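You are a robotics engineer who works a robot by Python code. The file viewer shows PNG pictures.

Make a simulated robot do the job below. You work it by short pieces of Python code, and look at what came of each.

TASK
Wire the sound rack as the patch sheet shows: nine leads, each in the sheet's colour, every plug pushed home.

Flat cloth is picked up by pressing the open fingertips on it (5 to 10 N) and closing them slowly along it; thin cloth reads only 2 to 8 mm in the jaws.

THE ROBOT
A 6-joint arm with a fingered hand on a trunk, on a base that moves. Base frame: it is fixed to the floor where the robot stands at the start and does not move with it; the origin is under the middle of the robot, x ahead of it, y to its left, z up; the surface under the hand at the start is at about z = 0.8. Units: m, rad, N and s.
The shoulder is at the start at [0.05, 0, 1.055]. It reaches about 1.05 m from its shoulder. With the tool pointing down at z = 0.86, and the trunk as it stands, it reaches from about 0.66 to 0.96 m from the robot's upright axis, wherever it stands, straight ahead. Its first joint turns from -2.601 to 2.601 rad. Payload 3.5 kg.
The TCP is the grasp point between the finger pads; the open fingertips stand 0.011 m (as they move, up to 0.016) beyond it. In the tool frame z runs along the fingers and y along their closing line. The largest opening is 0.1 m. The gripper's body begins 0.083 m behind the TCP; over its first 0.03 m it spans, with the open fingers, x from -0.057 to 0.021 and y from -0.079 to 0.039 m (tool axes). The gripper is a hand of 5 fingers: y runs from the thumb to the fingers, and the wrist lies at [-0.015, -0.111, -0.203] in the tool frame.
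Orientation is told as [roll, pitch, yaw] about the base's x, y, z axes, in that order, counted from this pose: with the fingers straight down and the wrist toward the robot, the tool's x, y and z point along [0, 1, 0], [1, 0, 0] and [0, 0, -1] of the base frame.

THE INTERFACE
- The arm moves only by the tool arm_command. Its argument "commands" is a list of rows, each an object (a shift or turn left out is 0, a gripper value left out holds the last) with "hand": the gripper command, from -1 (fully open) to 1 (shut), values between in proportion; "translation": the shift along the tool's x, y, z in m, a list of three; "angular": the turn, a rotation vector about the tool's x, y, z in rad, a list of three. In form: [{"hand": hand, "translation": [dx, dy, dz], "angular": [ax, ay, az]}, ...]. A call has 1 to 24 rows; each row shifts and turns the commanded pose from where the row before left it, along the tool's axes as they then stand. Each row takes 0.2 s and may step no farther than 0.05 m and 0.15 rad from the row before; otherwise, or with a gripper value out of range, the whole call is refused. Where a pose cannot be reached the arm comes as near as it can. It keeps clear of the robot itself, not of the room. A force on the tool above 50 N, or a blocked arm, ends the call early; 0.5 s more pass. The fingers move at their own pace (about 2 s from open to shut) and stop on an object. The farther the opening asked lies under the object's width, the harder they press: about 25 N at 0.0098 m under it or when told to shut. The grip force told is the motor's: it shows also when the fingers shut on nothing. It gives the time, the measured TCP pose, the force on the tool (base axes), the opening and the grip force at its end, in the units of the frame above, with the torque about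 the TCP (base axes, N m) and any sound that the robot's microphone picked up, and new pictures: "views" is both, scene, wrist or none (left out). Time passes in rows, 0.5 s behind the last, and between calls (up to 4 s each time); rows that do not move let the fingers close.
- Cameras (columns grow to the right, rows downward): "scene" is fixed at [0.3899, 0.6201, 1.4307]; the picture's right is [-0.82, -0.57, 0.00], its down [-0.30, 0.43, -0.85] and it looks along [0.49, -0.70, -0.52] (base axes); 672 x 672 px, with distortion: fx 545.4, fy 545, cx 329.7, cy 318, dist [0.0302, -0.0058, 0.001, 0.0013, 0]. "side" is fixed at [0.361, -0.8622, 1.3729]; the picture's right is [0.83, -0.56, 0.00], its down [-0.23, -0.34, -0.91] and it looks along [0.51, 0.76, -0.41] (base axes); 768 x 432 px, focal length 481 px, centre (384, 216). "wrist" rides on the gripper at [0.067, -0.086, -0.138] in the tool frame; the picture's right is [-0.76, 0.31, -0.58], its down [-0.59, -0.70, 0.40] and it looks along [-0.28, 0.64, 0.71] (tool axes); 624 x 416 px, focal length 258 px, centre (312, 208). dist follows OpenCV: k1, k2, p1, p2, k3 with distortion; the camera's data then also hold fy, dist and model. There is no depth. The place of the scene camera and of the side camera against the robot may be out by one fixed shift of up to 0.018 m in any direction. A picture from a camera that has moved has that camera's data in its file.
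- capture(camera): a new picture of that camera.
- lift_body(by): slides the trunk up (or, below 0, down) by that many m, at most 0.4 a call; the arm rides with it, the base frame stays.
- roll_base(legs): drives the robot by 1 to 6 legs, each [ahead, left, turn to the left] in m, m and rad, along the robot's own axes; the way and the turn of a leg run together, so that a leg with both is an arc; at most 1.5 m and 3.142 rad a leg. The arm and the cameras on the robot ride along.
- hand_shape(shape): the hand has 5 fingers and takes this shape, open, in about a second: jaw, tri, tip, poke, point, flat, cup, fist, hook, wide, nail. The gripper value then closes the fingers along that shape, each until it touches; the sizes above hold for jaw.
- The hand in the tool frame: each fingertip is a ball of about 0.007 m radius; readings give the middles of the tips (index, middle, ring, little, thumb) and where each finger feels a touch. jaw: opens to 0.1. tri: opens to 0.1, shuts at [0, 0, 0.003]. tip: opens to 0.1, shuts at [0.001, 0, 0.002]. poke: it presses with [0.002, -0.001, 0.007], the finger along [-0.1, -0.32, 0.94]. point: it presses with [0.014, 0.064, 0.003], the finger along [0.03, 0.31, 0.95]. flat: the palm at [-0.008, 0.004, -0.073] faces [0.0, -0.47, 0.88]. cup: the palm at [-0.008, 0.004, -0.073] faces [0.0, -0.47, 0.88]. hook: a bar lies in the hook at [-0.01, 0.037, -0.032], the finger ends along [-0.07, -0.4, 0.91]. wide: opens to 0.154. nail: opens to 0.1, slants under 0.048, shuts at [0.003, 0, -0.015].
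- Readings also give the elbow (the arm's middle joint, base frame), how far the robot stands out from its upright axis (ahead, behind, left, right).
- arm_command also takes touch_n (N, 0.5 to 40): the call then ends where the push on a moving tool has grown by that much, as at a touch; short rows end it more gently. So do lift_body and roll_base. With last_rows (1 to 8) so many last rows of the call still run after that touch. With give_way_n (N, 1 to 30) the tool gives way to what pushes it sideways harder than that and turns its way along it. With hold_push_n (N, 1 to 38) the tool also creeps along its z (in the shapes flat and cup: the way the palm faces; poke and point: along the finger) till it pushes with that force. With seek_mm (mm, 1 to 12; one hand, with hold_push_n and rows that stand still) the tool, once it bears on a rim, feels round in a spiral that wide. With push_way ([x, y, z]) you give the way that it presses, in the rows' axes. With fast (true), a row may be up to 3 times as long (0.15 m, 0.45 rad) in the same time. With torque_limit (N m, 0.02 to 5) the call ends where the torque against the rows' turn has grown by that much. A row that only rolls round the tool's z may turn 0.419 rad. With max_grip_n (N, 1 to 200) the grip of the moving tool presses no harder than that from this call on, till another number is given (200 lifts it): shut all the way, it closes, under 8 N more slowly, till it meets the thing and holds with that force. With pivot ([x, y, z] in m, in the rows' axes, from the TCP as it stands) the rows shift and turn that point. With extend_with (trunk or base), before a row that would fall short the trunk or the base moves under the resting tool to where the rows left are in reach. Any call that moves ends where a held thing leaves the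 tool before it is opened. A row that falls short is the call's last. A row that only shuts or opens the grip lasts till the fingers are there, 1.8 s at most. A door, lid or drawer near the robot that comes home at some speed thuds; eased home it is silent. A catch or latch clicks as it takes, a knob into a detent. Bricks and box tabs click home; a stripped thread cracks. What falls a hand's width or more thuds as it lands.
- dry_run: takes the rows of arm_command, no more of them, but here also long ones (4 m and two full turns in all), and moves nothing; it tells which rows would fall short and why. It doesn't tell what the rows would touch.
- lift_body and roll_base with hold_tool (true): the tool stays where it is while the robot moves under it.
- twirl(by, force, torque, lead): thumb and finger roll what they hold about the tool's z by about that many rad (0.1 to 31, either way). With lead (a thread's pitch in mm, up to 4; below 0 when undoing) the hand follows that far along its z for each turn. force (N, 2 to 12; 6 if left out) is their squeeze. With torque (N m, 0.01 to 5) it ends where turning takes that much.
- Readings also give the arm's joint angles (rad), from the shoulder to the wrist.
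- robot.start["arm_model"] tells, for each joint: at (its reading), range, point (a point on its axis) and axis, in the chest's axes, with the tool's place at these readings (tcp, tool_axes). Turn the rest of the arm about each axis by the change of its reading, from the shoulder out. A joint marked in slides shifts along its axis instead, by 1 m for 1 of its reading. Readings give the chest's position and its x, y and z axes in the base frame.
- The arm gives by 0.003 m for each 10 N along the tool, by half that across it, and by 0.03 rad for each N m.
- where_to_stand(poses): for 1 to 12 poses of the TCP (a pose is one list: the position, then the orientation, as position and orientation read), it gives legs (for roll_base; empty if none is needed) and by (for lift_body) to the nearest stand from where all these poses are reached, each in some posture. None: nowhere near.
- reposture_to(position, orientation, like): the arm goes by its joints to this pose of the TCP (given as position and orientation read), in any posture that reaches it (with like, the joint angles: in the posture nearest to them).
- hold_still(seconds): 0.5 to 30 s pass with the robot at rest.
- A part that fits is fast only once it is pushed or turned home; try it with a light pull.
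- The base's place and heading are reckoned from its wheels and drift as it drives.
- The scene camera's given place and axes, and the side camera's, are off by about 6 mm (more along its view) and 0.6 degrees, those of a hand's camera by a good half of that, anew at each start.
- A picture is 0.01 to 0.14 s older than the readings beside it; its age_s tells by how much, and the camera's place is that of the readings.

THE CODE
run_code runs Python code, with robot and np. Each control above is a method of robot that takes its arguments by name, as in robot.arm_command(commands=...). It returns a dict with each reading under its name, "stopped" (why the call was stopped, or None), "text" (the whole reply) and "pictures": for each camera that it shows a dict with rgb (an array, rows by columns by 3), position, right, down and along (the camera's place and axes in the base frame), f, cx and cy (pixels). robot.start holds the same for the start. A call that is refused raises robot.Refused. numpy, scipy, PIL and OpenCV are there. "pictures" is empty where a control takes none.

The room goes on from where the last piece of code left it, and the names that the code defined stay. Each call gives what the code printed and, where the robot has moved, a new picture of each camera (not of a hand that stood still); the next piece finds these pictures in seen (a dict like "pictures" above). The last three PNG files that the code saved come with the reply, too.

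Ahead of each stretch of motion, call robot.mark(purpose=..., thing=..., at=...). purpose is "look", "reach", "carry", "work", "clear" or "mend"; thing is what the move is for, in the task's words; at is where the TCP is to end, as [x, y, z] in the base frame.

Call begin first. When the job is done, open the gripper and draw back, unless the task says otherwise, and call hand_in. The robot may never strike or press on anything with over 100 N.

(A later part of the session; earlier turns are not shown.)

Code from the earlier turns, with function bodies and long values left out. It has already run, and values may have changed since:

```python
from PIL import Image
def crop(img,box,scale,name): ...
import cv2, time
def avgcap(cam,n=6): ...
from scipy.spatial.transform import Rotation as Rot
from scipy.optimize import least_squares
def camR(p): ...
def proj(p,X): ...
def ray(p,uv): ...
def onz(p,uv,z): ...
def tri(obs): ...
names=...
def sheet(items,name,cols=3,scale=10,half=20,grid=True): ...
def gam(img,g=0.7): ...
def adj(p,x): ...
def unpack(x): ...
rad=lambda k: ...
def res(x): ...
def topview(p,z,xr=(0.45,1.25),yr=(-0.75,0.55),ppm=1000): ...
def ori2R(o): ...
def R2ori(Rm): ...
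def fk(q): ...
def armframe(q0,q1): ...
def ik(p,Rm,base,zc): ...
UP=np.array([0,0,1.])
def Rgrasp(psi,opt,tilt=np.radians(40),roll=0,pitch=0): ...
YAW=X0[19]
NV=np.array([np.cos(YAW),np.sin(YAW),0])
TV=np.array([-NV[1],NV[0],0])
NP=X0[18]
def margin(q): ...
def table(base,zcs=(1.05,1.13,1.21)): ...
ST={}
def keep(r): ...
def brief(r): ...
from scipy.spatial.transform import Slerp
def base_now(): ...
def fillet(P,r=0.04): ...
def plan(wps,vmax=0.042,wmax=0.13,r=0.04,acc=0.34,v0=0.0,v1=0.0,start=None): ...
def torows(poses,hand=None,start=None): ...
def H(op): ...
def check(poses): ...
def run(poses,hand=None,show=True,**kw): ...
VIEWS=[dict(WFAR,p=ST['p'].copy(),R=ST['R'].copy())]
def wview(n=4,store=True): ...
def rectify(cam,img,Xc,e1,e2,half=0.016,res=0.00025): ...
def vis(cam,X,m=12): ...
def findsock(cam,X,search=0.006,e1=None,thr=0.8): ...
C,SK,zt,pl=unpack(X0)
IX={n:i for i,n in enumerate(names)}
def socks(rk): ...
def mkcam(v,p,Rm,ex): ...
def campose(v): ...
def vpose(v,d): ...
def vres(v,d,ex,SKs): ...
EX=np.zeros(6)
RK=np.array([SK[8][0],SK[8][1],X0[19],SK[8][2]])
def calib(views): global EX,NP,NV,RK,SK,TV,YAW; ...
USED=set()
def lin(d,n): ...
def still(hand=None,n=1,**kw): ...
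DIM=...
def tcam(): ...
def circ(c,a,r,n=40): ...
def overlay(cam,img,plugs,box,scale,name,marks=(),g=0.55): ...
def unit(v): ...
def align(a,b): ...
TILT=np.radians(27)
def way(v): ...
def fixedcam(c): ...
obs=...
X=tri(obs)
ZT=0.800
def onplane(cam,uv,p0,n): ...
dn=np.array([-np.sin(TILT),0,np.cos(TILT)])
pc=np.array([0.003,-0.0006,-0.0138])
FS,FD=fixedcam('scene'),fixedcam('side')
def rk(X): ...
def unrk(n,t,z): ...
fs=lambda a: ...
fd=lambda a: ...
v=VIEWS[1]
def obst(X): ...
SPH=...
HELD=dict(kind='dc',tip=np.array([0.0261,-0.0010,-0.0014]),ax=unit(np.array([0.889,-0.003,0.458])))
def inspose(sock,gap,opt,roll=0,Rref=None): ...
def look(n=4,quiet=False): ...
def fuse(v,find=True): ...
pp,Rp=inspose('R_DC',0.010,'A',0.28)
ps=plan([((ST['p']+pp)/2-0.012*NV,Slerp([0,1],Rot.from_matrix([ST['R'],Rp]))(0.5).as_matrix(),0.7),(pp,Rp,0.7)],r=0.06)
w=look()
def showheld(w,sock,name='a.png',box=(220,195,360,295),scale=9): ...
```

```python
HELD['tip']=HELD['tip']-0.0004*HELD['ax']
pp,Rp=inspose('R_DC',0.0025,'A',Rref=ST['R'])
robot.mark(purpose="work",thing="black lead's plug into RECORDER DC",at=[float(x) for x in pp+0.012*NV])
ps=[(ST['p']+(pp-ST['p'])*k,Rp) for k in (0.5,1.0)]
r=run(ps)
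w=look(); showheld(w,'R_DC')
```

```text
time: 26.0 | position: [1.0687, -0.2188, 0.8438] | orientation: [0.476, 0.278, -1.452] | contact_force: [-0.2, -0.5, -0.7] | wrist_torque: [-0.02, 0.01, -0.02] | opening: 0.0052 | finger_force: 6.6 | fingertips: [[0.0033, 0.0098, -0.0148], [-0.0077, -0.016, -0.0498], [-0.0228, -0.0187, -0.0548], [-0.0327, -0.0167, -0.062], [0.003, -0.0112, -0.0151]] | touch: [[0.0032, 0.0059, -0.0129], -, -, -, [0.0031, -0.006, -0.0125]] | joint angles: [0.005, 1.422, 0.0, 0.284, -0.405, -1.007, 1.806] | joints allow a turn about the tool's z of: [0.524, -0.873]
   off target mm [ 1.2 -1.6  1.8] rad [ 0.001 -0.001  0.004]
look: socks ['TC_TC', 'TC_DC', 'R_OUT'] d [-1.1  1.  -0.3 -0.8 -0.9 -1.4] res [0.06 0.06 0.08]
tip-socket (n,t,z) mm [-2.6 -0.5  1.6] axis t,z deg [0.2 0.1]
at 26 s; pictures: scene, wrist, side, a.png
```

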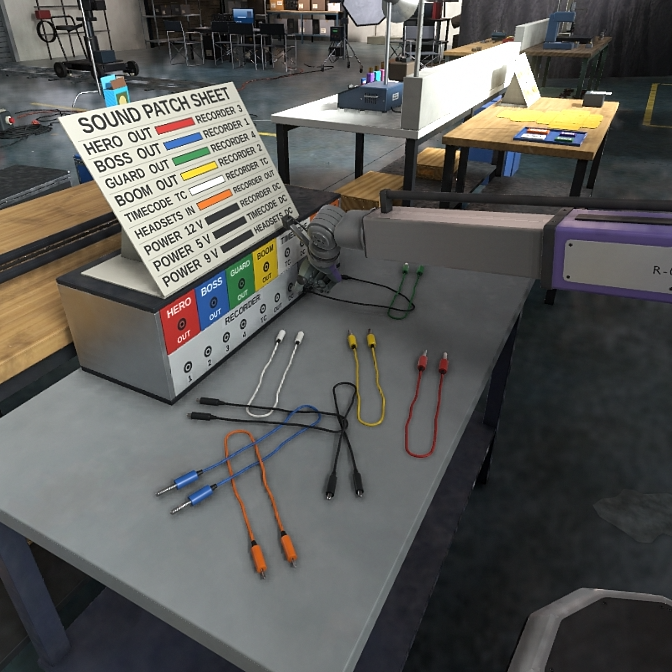

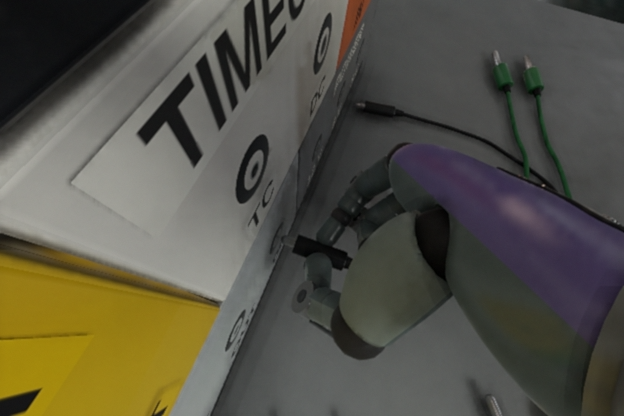

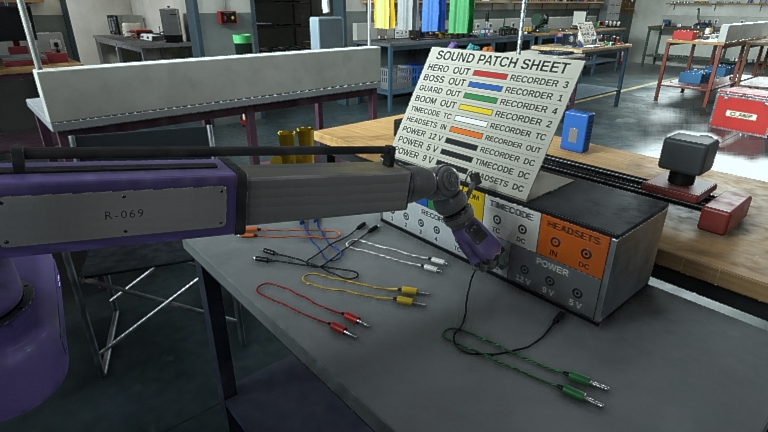

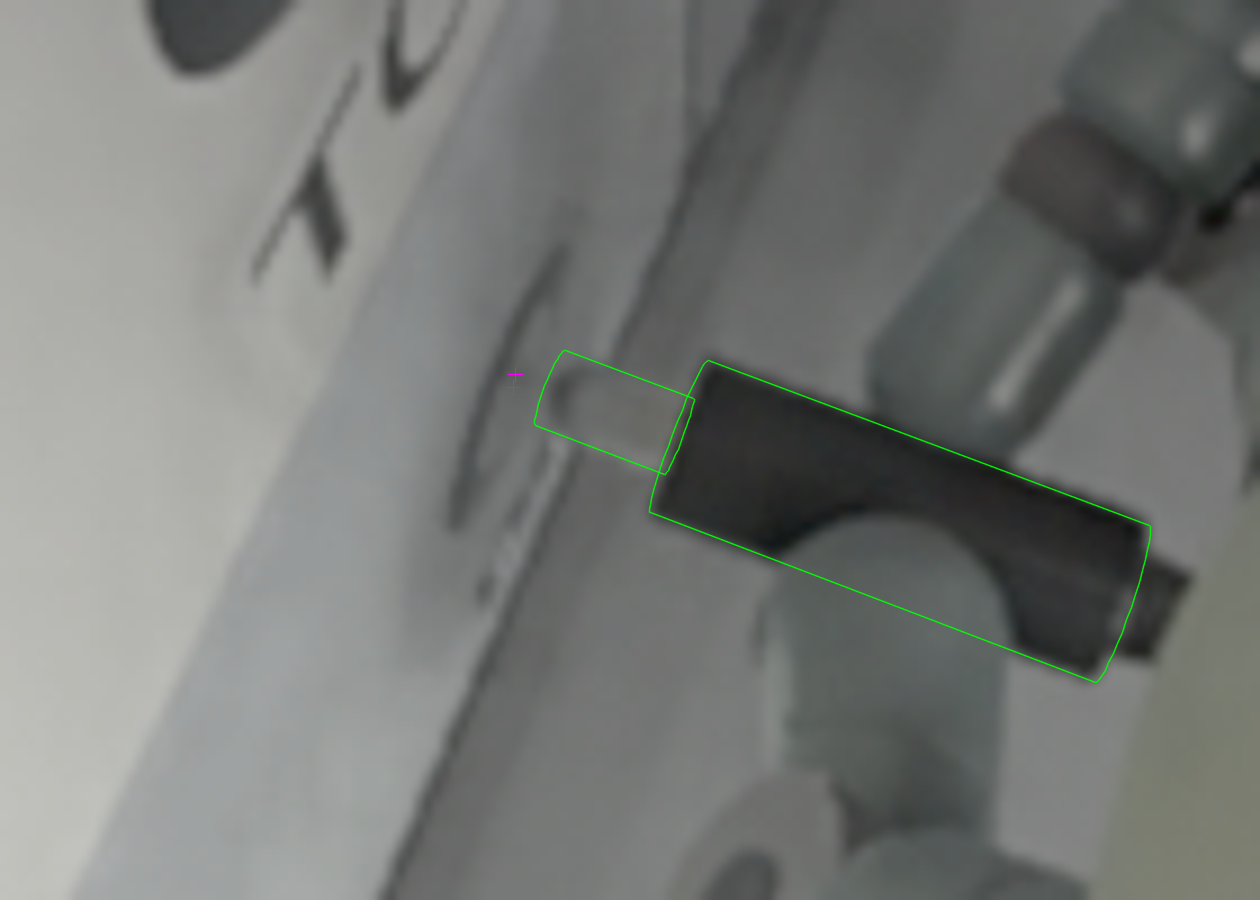

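```python
p_pre=ST['p'].copy()
r=run(lin(0.014*NV+0.0003*TV,6),touch_n=3.0)
w=look(); showheld(w,'R_DC')
```

```text
time: 27.4 | position: [1.0745, -0.218, 0.8441] | orientation: [0.477, 0.276, -1.45] | contact_force: [1.7, 1.3, 0.6] | wrist_torque: [-0.03, 0.04, 0.02] | opening: 0.0039 | finger_force: 8.8 | fingertips: [[0.0045, 0.0087, -0.015], [-0.0077, -0.016, -0.0498], [-0.0228, -0.0187, -0.0548], [-0.0327, -0.0167, -0.062], [0.003, -0.0112, -0.0151]] | touch: [[0.0027, 0.0051, -0.0123], -, -, -, [0.0026, -0.0059, -0.0097]] | joint angles: [0.005, 1.424, 0.0, 0.29, -0.405, -1.007, 1.808] | joints allow a turn about the tool's z of: [0.349, -0.873] | stopped in row 4: the force on the tool changed by as much as was asked; the commanded pose now lies on the row's line, as far along as the tool got
   off target mm [-6.9 -2.2  0.6] rad [-0.001 -0.     0.003]
look: socks ['TC_TC', 'TC_DC'] d [-0.6  0.9 -0.3  0.8 -0.9 -2.4] res [0.05 0.07]
tip-socket (n,t,z) mm [ 3.8 -0.5  1.8] axis t,z deg [0.2 0.2]
at 27 s; pictures: scene, wrist, side, a.png
```

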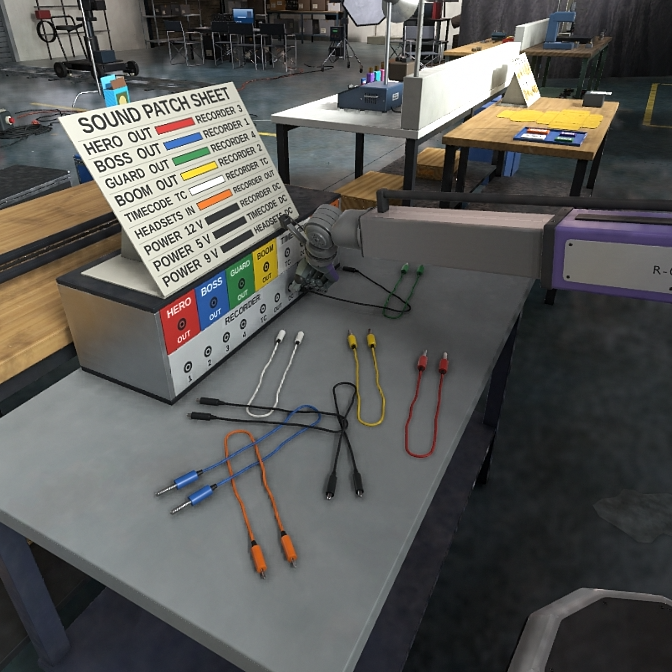

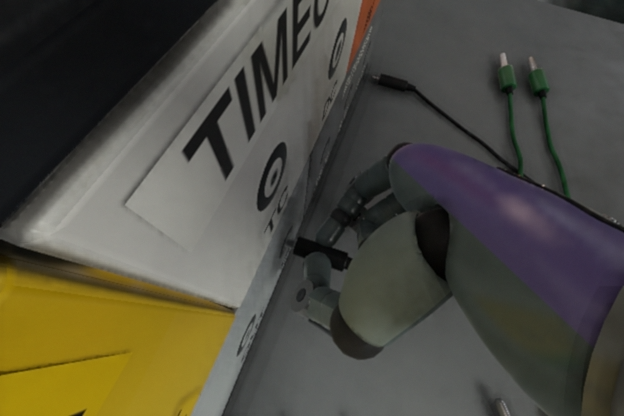

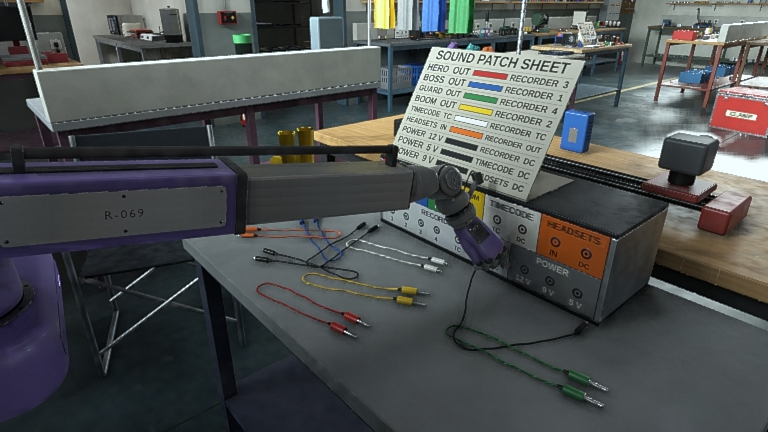

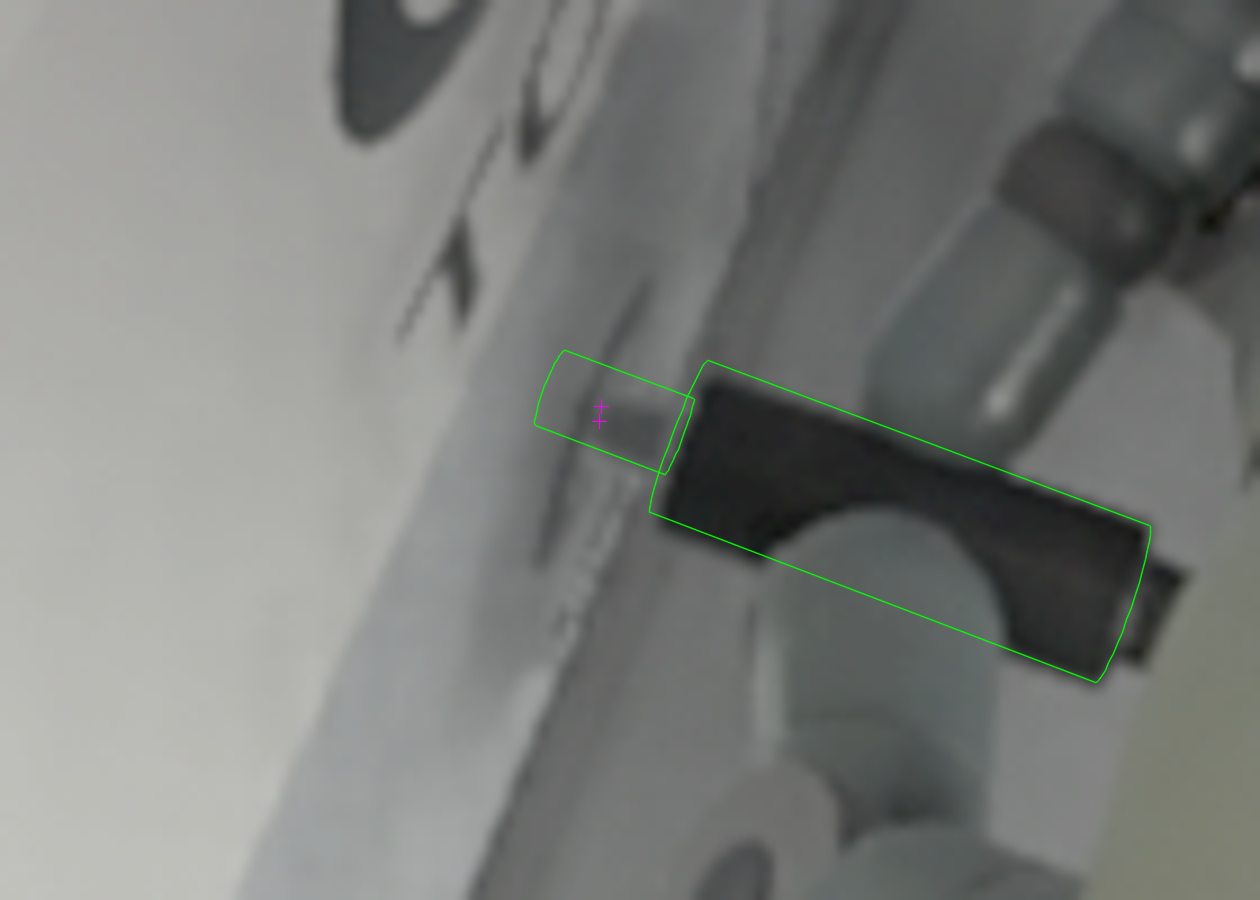

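```python
r=run(lin(0.009*NV-0.0005*UP,6),touch_n=10.0)
print(r['text'])
w=look(); showheld(w,'R_DC')
```

```text
time: 29.0 | position: [1.0805, -0.218, 0.843] | orientation: [0.478, 0.277, -1.452] | contact_force: [-7.6, -1.0, 0.4] | wrist_torque: [0.01, -0.08, 0.01] | opening: 0.0039 | finger_force: 13.4 | fingertips: [[0.004, 0.009, -0.0158], [-0.0077, -0.016, -0.0498], [-0.0228, -0.0187, -0.0548], [-0.0327, -0.0167, -0.062], [0.0022, -0.0101, -0.0147]] | touch: [[0.0015, 0.0062, -0.0117], -, -, -, [0.0039, -0.0058, -0.0089]] | joint angles: [0.003, 1.424, 0.0, 0.298, -0.407, -1.007, 1.81] | joints allow a turn about the tool's z of: [0.349, -0.873]
   off target mm [-2.3 -2.  -0.3] rad [0. 0. 0.]
time: 29.0
position: [1.0805, -0.218, 0.843]
orientation: [0.478, 0.277, -1.452]
contact_force: [-7.6, -1.0, 0.4]
wrist_torque: [0.01, -0.08, 0.01]
opening: 0.0039
finger_force: 13.4
shape: nail
fingertips: [[0.004, 0.009, -0.0158], [-0.0077, -0.016, -0.0498], [-0.0228, -0.0187, -0.0548], [-0.0327, -0.0167, -0.062], [0.0022, -0.0101, -0.0147]]
touch: [[0.0015, 0.0062, -0.0117], -, -, -, [0.0039, -0.0058, -0.0089]]
joint angles: [0.003, 1.424, 0.0, 0.298, -0.407, -1.007, 1.81]
elbow: [0.8687, -0.1735, 1.0536]
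joints allow a turn about the tool's z of: [0.349, -0.873]
trunk travel left (down, up): [-0.649, 0.061]
robot x, y, heading: [0.1481, -0.1643, -0.001]
stands out: [0.942, 0.324, 0.31, 0.31]
chest position: [0.1482, -0.1639, 1.1543]
chest axes: [[1.0, -0.0051, -0.0004], [0.0051, 1.0, -0.0006], [0.0004, 0.0006, 1.0]]
look: socks ['TC_TC'] d [ 0.2  1.2 -0.3  0.2  0.4  0.2] res [0.01]
tip-socket (n,t,z) mm [10.6 -1.1  0.7] axis t,z deg [0.2 0.2]
at 29 s; pictures: scene, wrist, side, a.png
```

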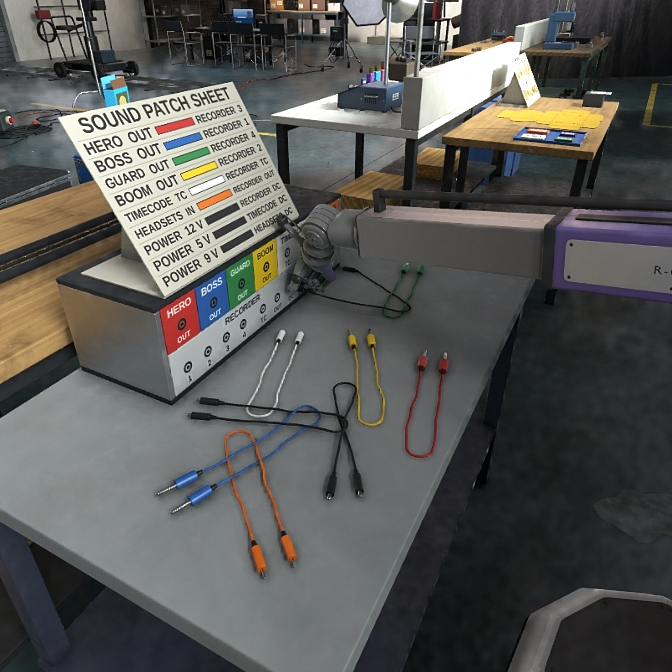

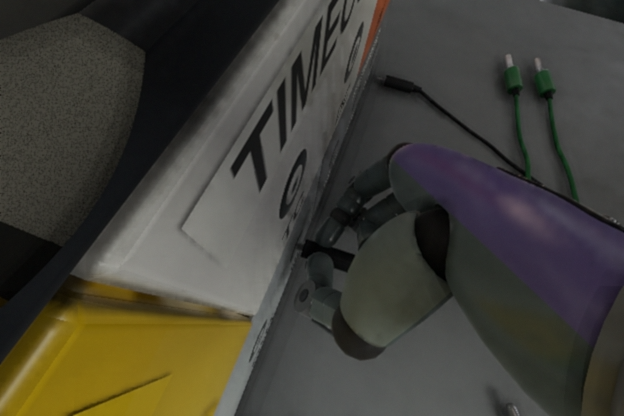

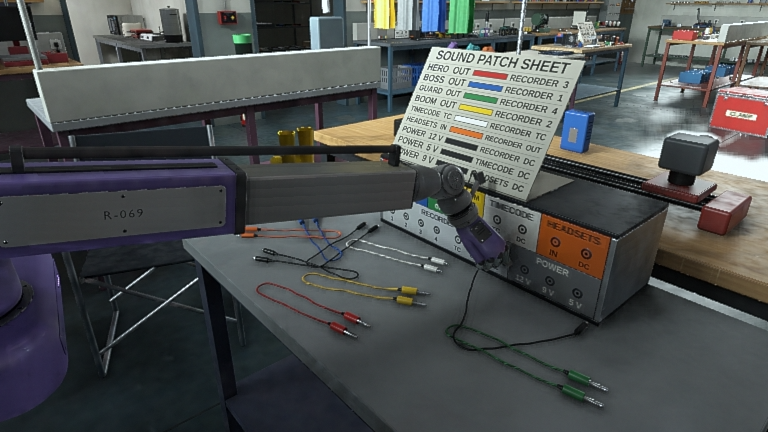

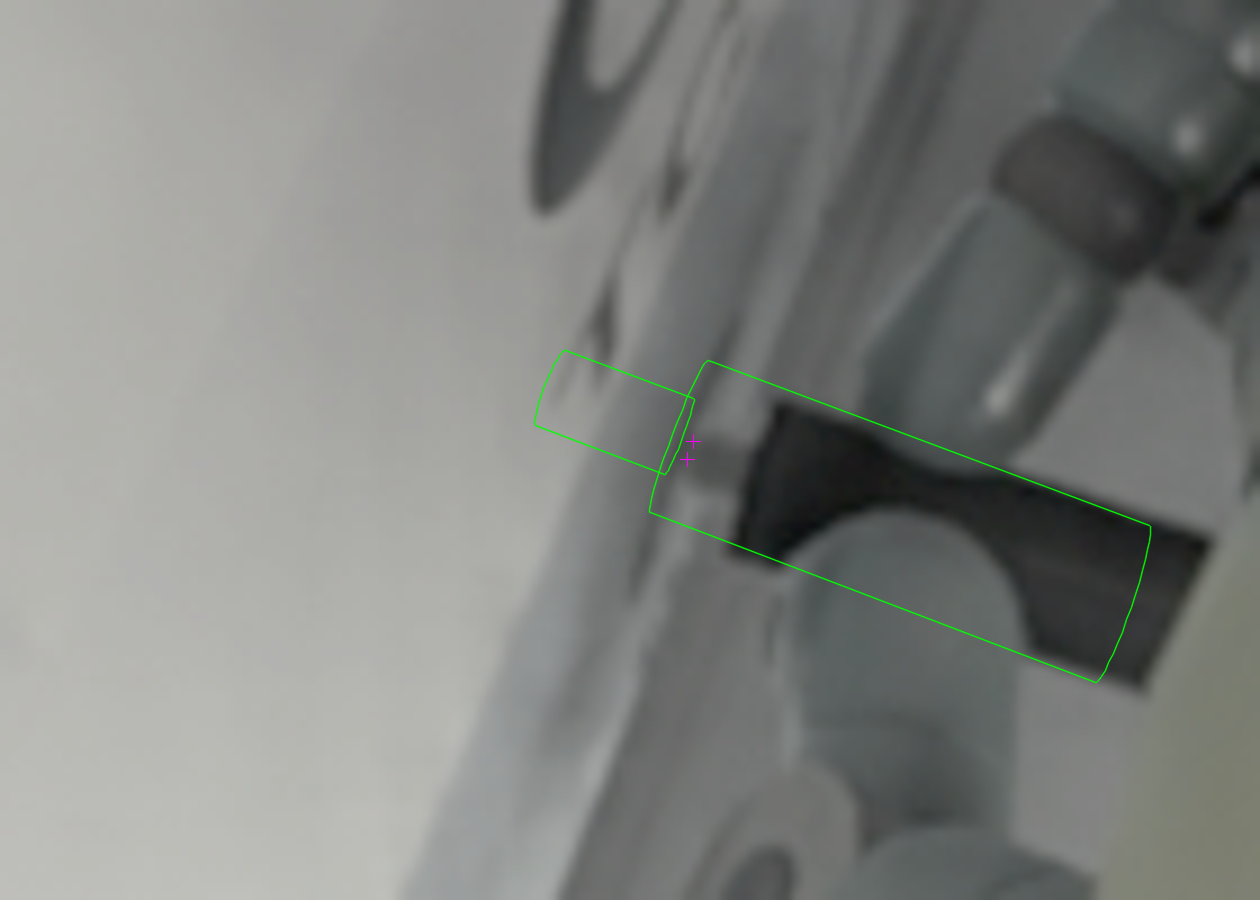

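```python
ps=[(ST['p'],ST['R'])]*2+lin(0.004*NV-0.001*UP,3)
r=run(ps,1.0,max_grip_n=25)
w=look(); showheld(w,'R_DC')
```

```text
time: 30.5 | position: [1.0853, -0.216, 0.8435] | orientation: [0.478, 0.277, -1.452] | contact_force: [-9.0, 0.6, 1.7] | wrist_torque: [0.02, -0.1, -0.02] | opening: 0.0033 | finger_force: 25.3 | fingertips: [[0.004, 0.009, -0.0158], [-0.0077, -0.016, -0.0498], [-0.0228, -0.0187, -0.0548], [-0.0327, -0.0167, -0.062], [0.0014, -0.0098, -0.0148]] | touch: [[0.0025, 0.0056, -0.0106], -, -, -, [0.0027, -0.0051, -0.0086]] | joint angles: [0.002, 1.424, 0.0, 0.302, -0.407, -1.007, 1.812] | joints allow a turn about the tool's z of: [0.349, -0.873] | heard: snap
   off target mm [0.6 0.3 1.8] rad [-0. -0. -0.]
look: socks [] d [-0.6  0.6 -0.4 -1.2 -0.5 -0.5] res []
tip-socket (n,t,z) mm [14.7 -0.1  1.1] axis t,z deg [0.2 0.2]
at 31 s; pictures: scene, wrist, side, a.png
```

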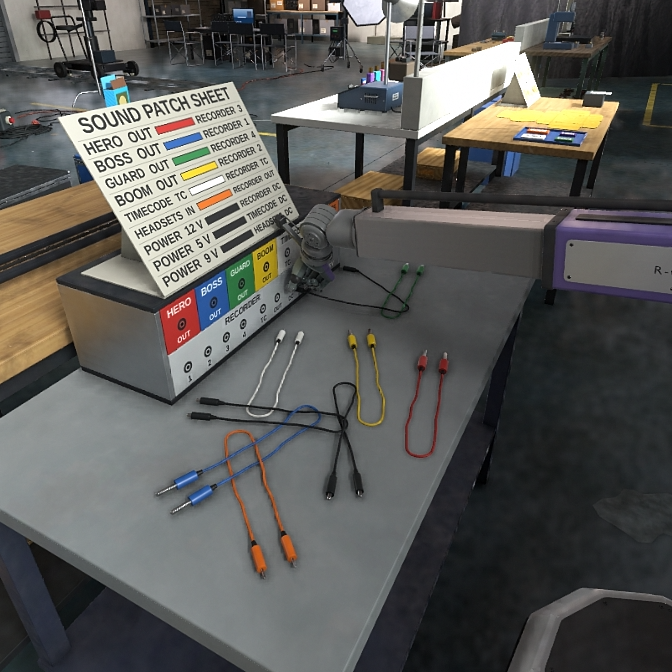

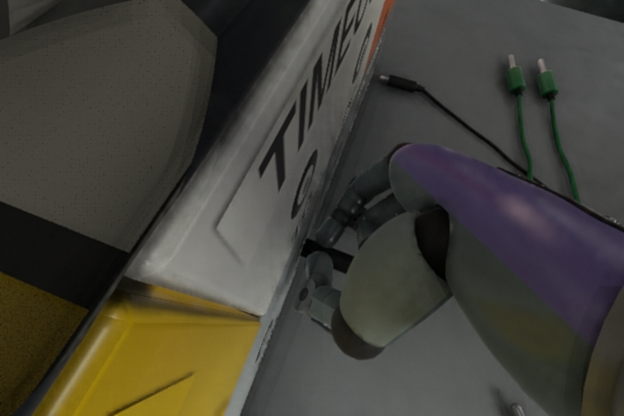

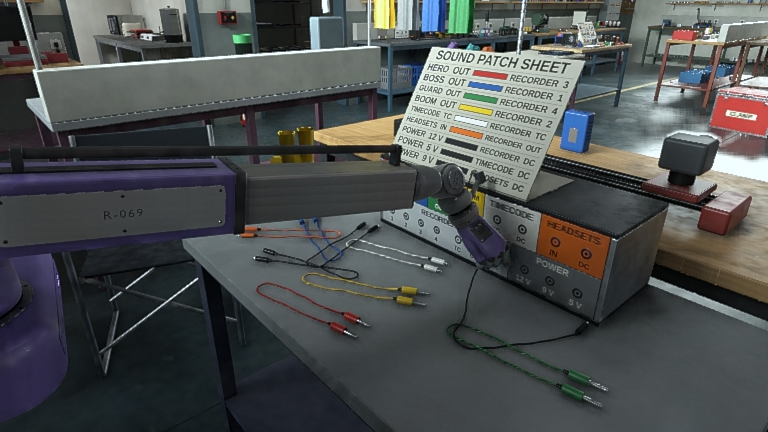

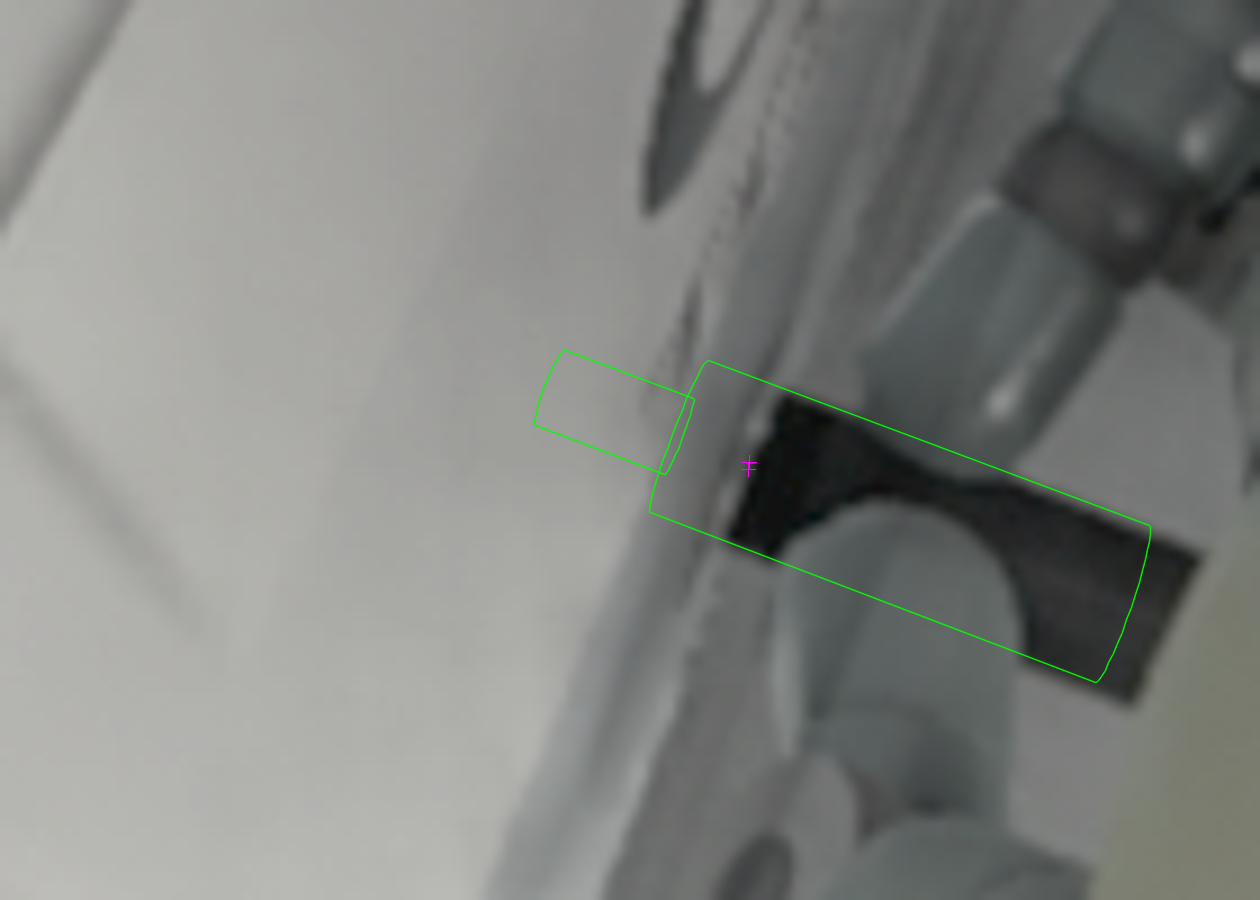

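```python
USED.add('R_DC')
def grab():
    global FS,FD
    FS=fixedcam('scene'); FD=fixedcam('side'); FS['rgb']=avgcap('scene',2)['rgb']; FD['rgb']=avgcap('side',2)['rgb']
def topimg(cam,nr,tr,z,ppm,g=0.6):
    ns=nr[1]-(np.arange(int((nr[1]-nr[0])*ppm))+0.5)/ppm; ts=tr[1]-(np.arange(int((tr[1]-tr[0])*ppm))+0.5)/ppm
    NN,TT=np.meshgrid(ns,ts,indexing='ij'); X=SK[8]+NN.ravel()[:,None]*NV+TT.ravel()[:,None]*TV; X[:,2]=z
    uv=proj(cam,X)-0.5; uv[((X-cam['position'])@camR(cam)[2])<0.02]=-99
    im=cv2.remap(gam(cam['rgb'],g),uv[:,0].reshape(NN.shape).astype(np.float32),uv[:,1].reshape(NN.shape).astype(np.float32),cv2.INTER_CUBIC)
    step=0.1 if ppm<1500 else (0.05 if ppm<3500 else 0.01)
    for n in np.arange(np.ceil(nr[0]/step)*step,nr[1],step):
        r_=int(round((nr[1]-n)*ppm)); cv2.putText(im,'%.2f'%n,(2,r_+4),0,0.4,(255,255,0),1)
        for t in np.arange(np.ceil(tr[0]/step)*step,tr[1],step):
            c_=int(round((tr[1]-t)*ppm)); cv2.circle(im,(c_,r_),1,(0,255,255),-1)
    for k,t in enumerate(np.arange(np.ceil(tr[0]/step)*step,tr[1],step)):
        cv2.putText(im,'%.2f'%t,(int(round((tr[1]-t)*ppm))-16,12+12*(k%2)),0,0.4,(255,255,0),1)
    return im
ZA={'dc':0.809,'mini':0.8095,'jack':0.811}
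def zoom(cams,n,t,kind,half=0.05,ppm=4400,name='a.png'):
    Image.fromarray(np.hstack([topimg(c,(n-half,n+half),(t-half,t+half),ZA[kind],ppm) for c in cams])).save(name)
def both(name='b.png',nr=(-0.48,0.04),tr=(-0.80,0.32),ppm=1150):
    Image.fromarray(np.vstack([topimg(c,nr,tr,0.808,ppm,0.75) for c in (FS,FD)])).save(name)
grab(); zoom([w['cam'],FS,FD],-0.04,-0.58,'dc'); both()
```

```text
at 31 s; pictures: a.png, b.png
```

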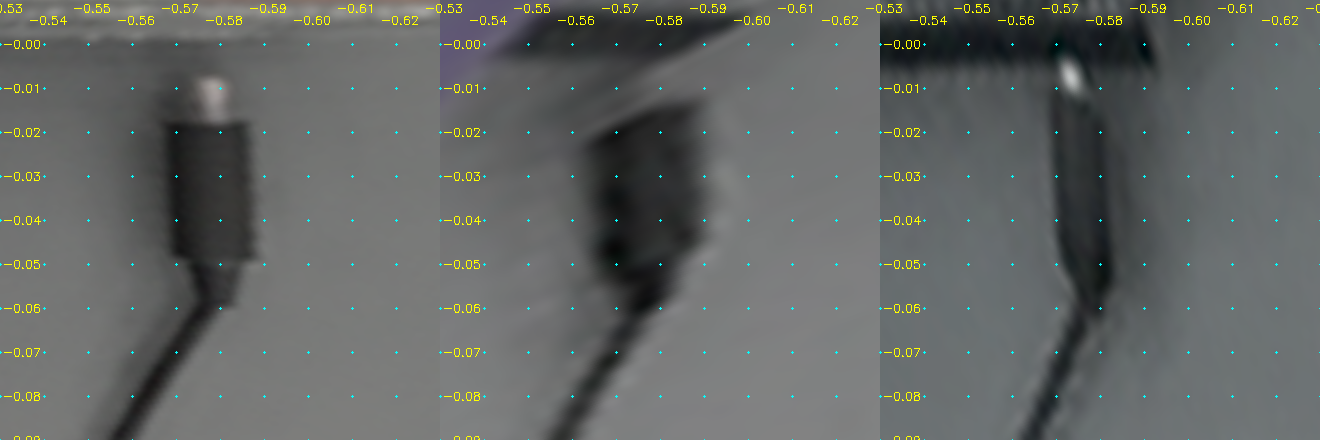

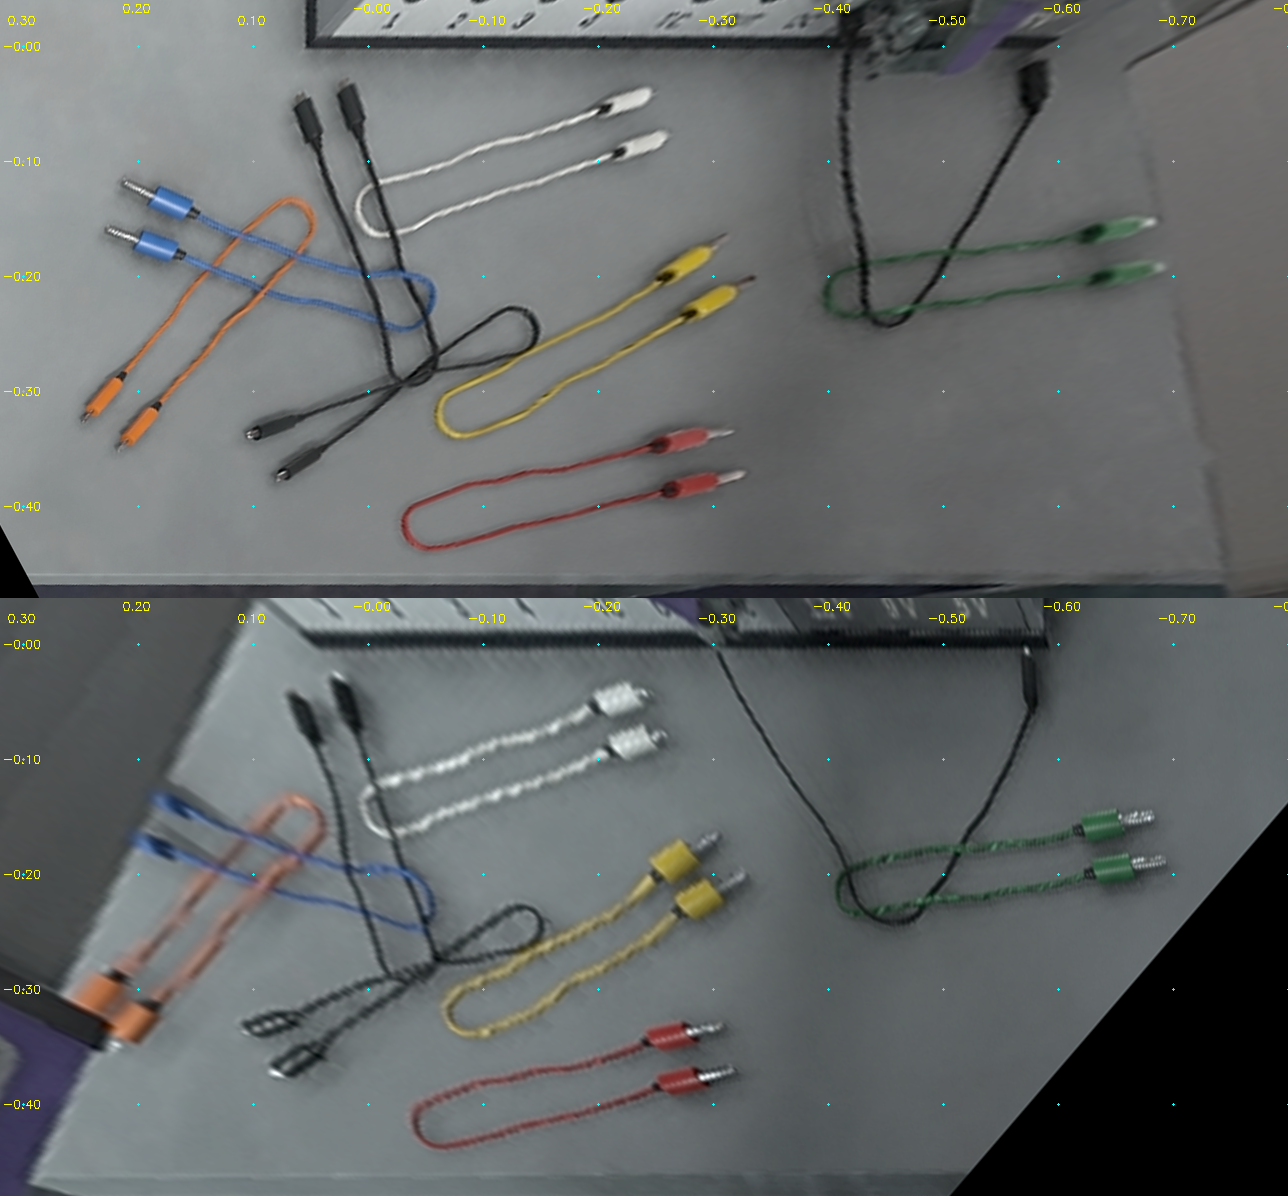

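```python
PIN=np.array([0.0028,-0.0005,-0.015]); ZG=0.809
def plugpose(front,rear,kind,opt,tilt,back):
    """front, rear: (n,t) of the body's ends; pinch 'back' behind the body's front"""
    f=unrk(*front,ZG); b=unrk(*rear,ZG); a=unit(f-b); c=(f+b)/2+a*(DIM[kind]['body']/2-back)
    Rg=Rgrasp(np.arctan2(a[1],a[0]),opt,tilt); return c-Rg@PIN,Rg
def slerp(Ra,Rb,k): return Slerp([0,1],Rot.from_matrix([Ra,Rb]))(k).as_matrix()
def pinchat(X,Rm): return X-Rm@PIN
def pinch(): return ST['p']+ST['R']@PIN
def release(op,path,unload=0.002,**kw):
    p0=ST['p']-unload*NV; R_=ST['R']
    ps=path((p0,R_)); check(ps)
    rows=torows([(p0,R_)])+[{'hand':H(op)}]+torows(ps,start=(p0,R_))
    for i in range(0,len(rows),24):
        r=keep(robot.arm_command(commands=rows[i:i+24],**kw))
        if r['stopped']: break
    brief(r); print('   off target mm',((ST['p']-ps[-1][0])*1000).round(1)); return r
TILT=np.radians(29)
pg,Rg=plugpose((-0.0177,-0.5768),(-0.0497,-0.5778),'dc','A',TILT,0.019)
def path(st):
    return plan([(st[0]+0.04*UP-0.025*NV,st[1],0.6),(pg+0.075*UP-0.02*NV,Rg),(pg+0.013*UP,Rg,0.6)],start=st,r=0.04)
check(path((ST['p'],ST['R']))+[(pg,Rg)])
```

```text
13 rows; clear {'rack': (0.01, 'thumbip'), 'sheet': (0.015, 'cam'), 'table': (0.003, 'idxdip')} slide 0.274..0.331 q5 -1.04..-0.74 |q4| 0.64 |q6| 1.81 dq 0.04
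at 31 s; pictures: none, as the robot has not moved
```

```python
TILT=np.radians(31)
pg,Rg=plugpose((-0.0177,-0.5768),(-0.0497,-0.5778),'dc','A',TILT,0.019)
dr=robot.dry_run(commands=torows(path((ST['p'],ST['R']))+[(pg-0.002*UP,Rg)]))['text']; print(dr)
if dr.startswith('every'):
    robot.mark(purpose="reach",thing="black lead's second plug",at=[float(x) for x in pg])
    r=release(0.022,path)
    w=look(); zoom([w['cam']],-0.04,-0.58,'dc',ppm=8000); print(rk(pinch()))
    grab(); crop(gam(FD['rgb']),(440,230,520,300),12,'b.png')
```

```text
every row is in reach
fingertips at the last pose, as now bent (base frame): [[1.088, -0.462, 0.806], [1.057, -0.442, 0.829], [1.041, -0.441, 0.826], [1.03, -0.445, 0.828], [1.084, -0.444, 0.805]]
12 rows; clear {'rack': (0.012, 'thumbip'), 'sheet': (0.016, 'cam'), 'table': (0.016, 'idxdip')} slide 0.272..0.324 q5 -1.04..-0.72 |q4| 0.64 |q6| 1.81 dq 0.05
time: 34.8 | position: [1.0907, -0.4543, 0.807] | orientation: [0.536, 0.008, -1.424] | contact_force: [-0.3, 0.7, -0.3] | wrist_torque: [0.0, 0.0, 0.01] | opening: 0.023 | finger_force: 0.1 | fingertips: [[0.0028, 0.019, -0.0141], [-0.0093, -0.0121, -0.0332], [-0.023, -0.0165, -0.0408], [-0.0328, -0.016, -0.0485], [0.0011, -0.0192, -0.0152]] | joint angles: [0.248, 1.347, 0.0, 0.326, -0.628, -0.73, 1.7] | joints allow a turn about the tool's z of: [0.0, -0.698]
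   off target mm [ 2.2 -2.5 -0.7]
look: socks ['P5'] d [-0.4  0.7  0.1 -0.9  1.5 -1.7] res [0.01]
[-0.035  -0.5795  0.8214]
at 35 s; pictures: scene, wrist, side, a.png, b.png
```

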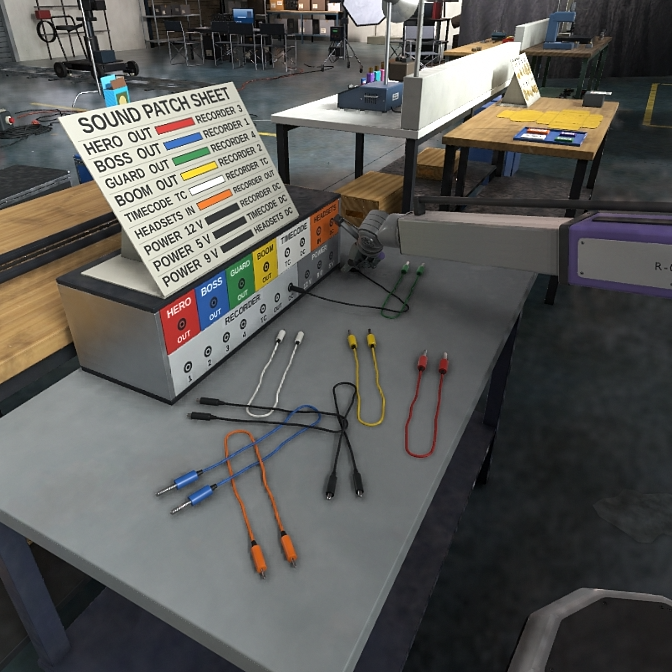

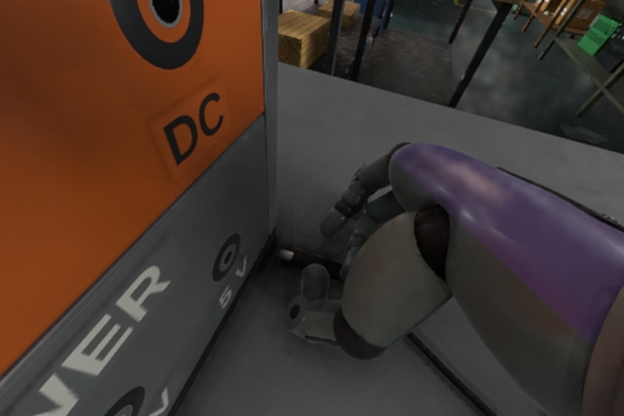

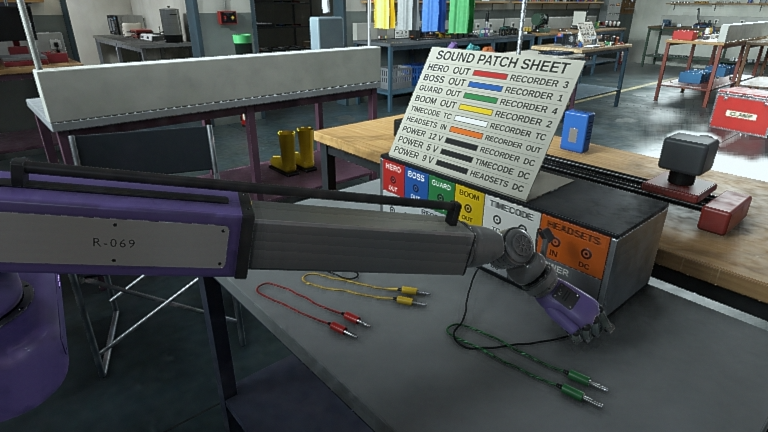

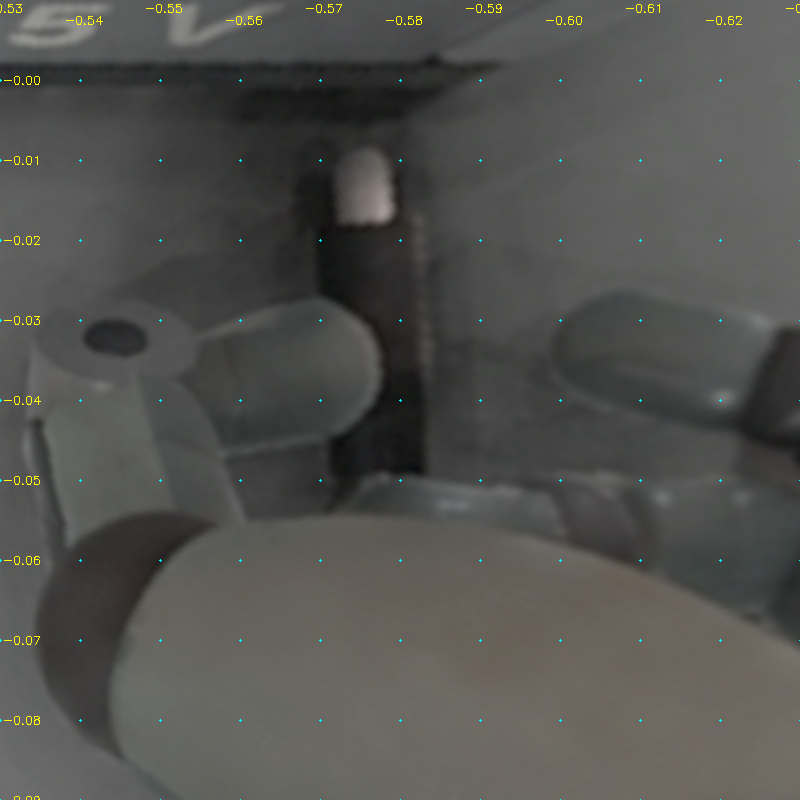

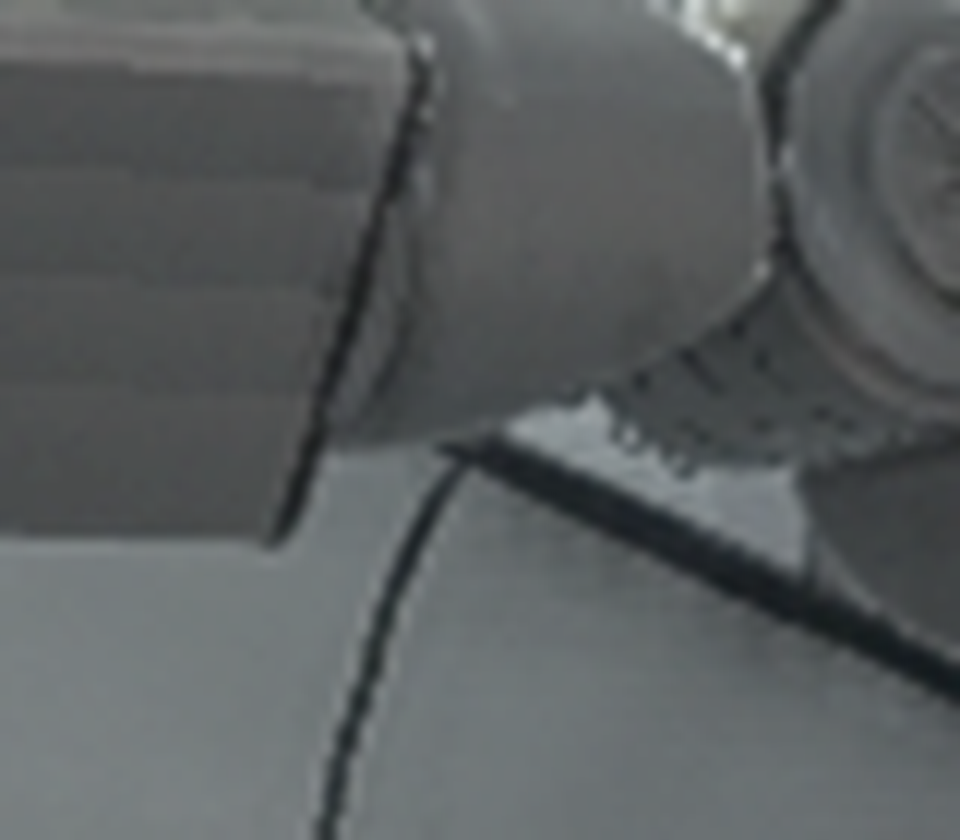

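```python
def grasp(pg,Rg,force=5,extra=0.003,push=3):
    d=pg-ST['p']; d[2]-=extra; n=max(3,int(np.ceil(-d[2]/0.0045)))
    ps=[(ST['p']+np.r_[d[:2]*min(1,(i+1)/max(1,n//2)),d[2]*(i+1)/n],slerp(ST['R'],Rg,min(1,(i+1)/max(1,n//2)))) for i in range(n)]
    r=run(ps,touch_n=3.0,show=False); print('down:',r['position'],r['contact_force'],r.get('touch'),r['stopped'])
    w0=look(2,True); print('pinch',rk(pinch()))
    r=still(1.0,2,max_grip_n=force,hold_push_n=push,push_way=way(-UP))
    w1=look(3,True); print('pinch',rk(pinch())); return w0,w1
def fitheld(w,kind,front,rear,opt,pc=None):
    """front, rear: pixels of the middles of the body's ends in the hand picture"""
    D=DIM[kind]; cam=tcam(); a0=np.array([np.cos(TILT)*(1 if opt=='A' else -1),0,np.sin(TILT)])
    pc=PC[kind] if pc is None else pc
    def model(x):
        a=Rot.from_rotvec(x[3]*np.array([0,1.,0])+x[4]*np.cross(a0,[0,1,0])).apply(a0); return pc+x[:3],a
    def f(x):
        F,a=model(x); off=(pc-F)-((pc-F)@a)*a
        return np.r_[(proj(cam,F)[0]-front)/0.3,(proj(cam,F-a*D['body'])[0]-rear)/0.4,off/0.0008,x[3]/0.03,x[4]/0.03]
    s_=least_squares(f,np.r_[a0*0.018,0,0],x_scale=1e-3); F,a=model(s_.x)
    print('fit: pitch %.1f yaw %.1f deg, pinch %.1f mm behind front'%(np.degrees(s_.x[3]),np.degrees(s_.x[4]),(F-pc)@a*1000),s_.fun.round(1))
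    return dict(kind=kind,tip=F+a*D['pin'],ax=a)
PC={'dc':np.array([0.003,-0.0006,-0.0132]),'mini':np.array([0.003,-0.0006,-0.0136]),'jack':np.array([0.003,-0.0006,-0.0155])}
def nominal(kind,opt,back):
    a=np.array([np.cos(TILT)*(1 if opt=='A' else -1),0,np.sin(TILT)]); return dict(kind=kind,tip=PC[kind]+a*(back+DIM[kind]['pin']),ax=a)
pg,Rg=plugpose((-0.018,-0.5757),(-0.050,-0.5772),'dc','A',TILT,0.019)
w0,w=grasp(pg,Rg)
HELD=nominal('dc','A',0.019)
Image.fromarray(np.hstack([overlay(tcam(),v['rgb'],[(HELD['tip'],HELD['ax'],'dc')],(265,210,355,290),7.5,None) for v in (w0,w)])).save('a.png')
```

```text
down: [1.088, -0.451, 0.7951] [0.2, -0.2, 1.7] [[-0.0017, 0.0172, -0.0072], [-0.0127, 0.0026, -0.0248], None, None, None] stopped in row 4: the force on the tool changed by as much as was asked; the commanded pose now lies on the row's line, as far along as the tool got
pinch [-0.0373 -0.5764  0.8098]
time: 38.9 | position: [1.0893, -0.4515, 0.7934] | orientation: [0.541, -0.008, -1.408] | contact_force: [0.2, 0.5, 2.7] | mean force: [-0.75, 0.01, 2.84] | wrist_torque: [0.01, 0.0, -0.02] | opening: 0.0063 | finger_force: 5.3 | fingertips: [[0.0039, 0.0097, -0.0149], [-0.0083, -0.015, -0.0439], [-0.0233, -0.0192, -0.0516], [-0.0324, -0.0173, -0.0602], [0.0036, -0.0126, -0.0164]] | touch: [[0.0038, 0.0058, -0.0132], -, -, -, [0.0028, -0.0068, -0.0109]] | joint angles: [0.246, 1.326, 0.0, 0.325, -0.653, -0.696, 1.712] | joints allow a turn about the tool's z of: [0.175, -0.524]
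pinch [-0.0367 -0.5766  0.8082]
at 39 s; pictures: scene, wrist, side, a.png
```

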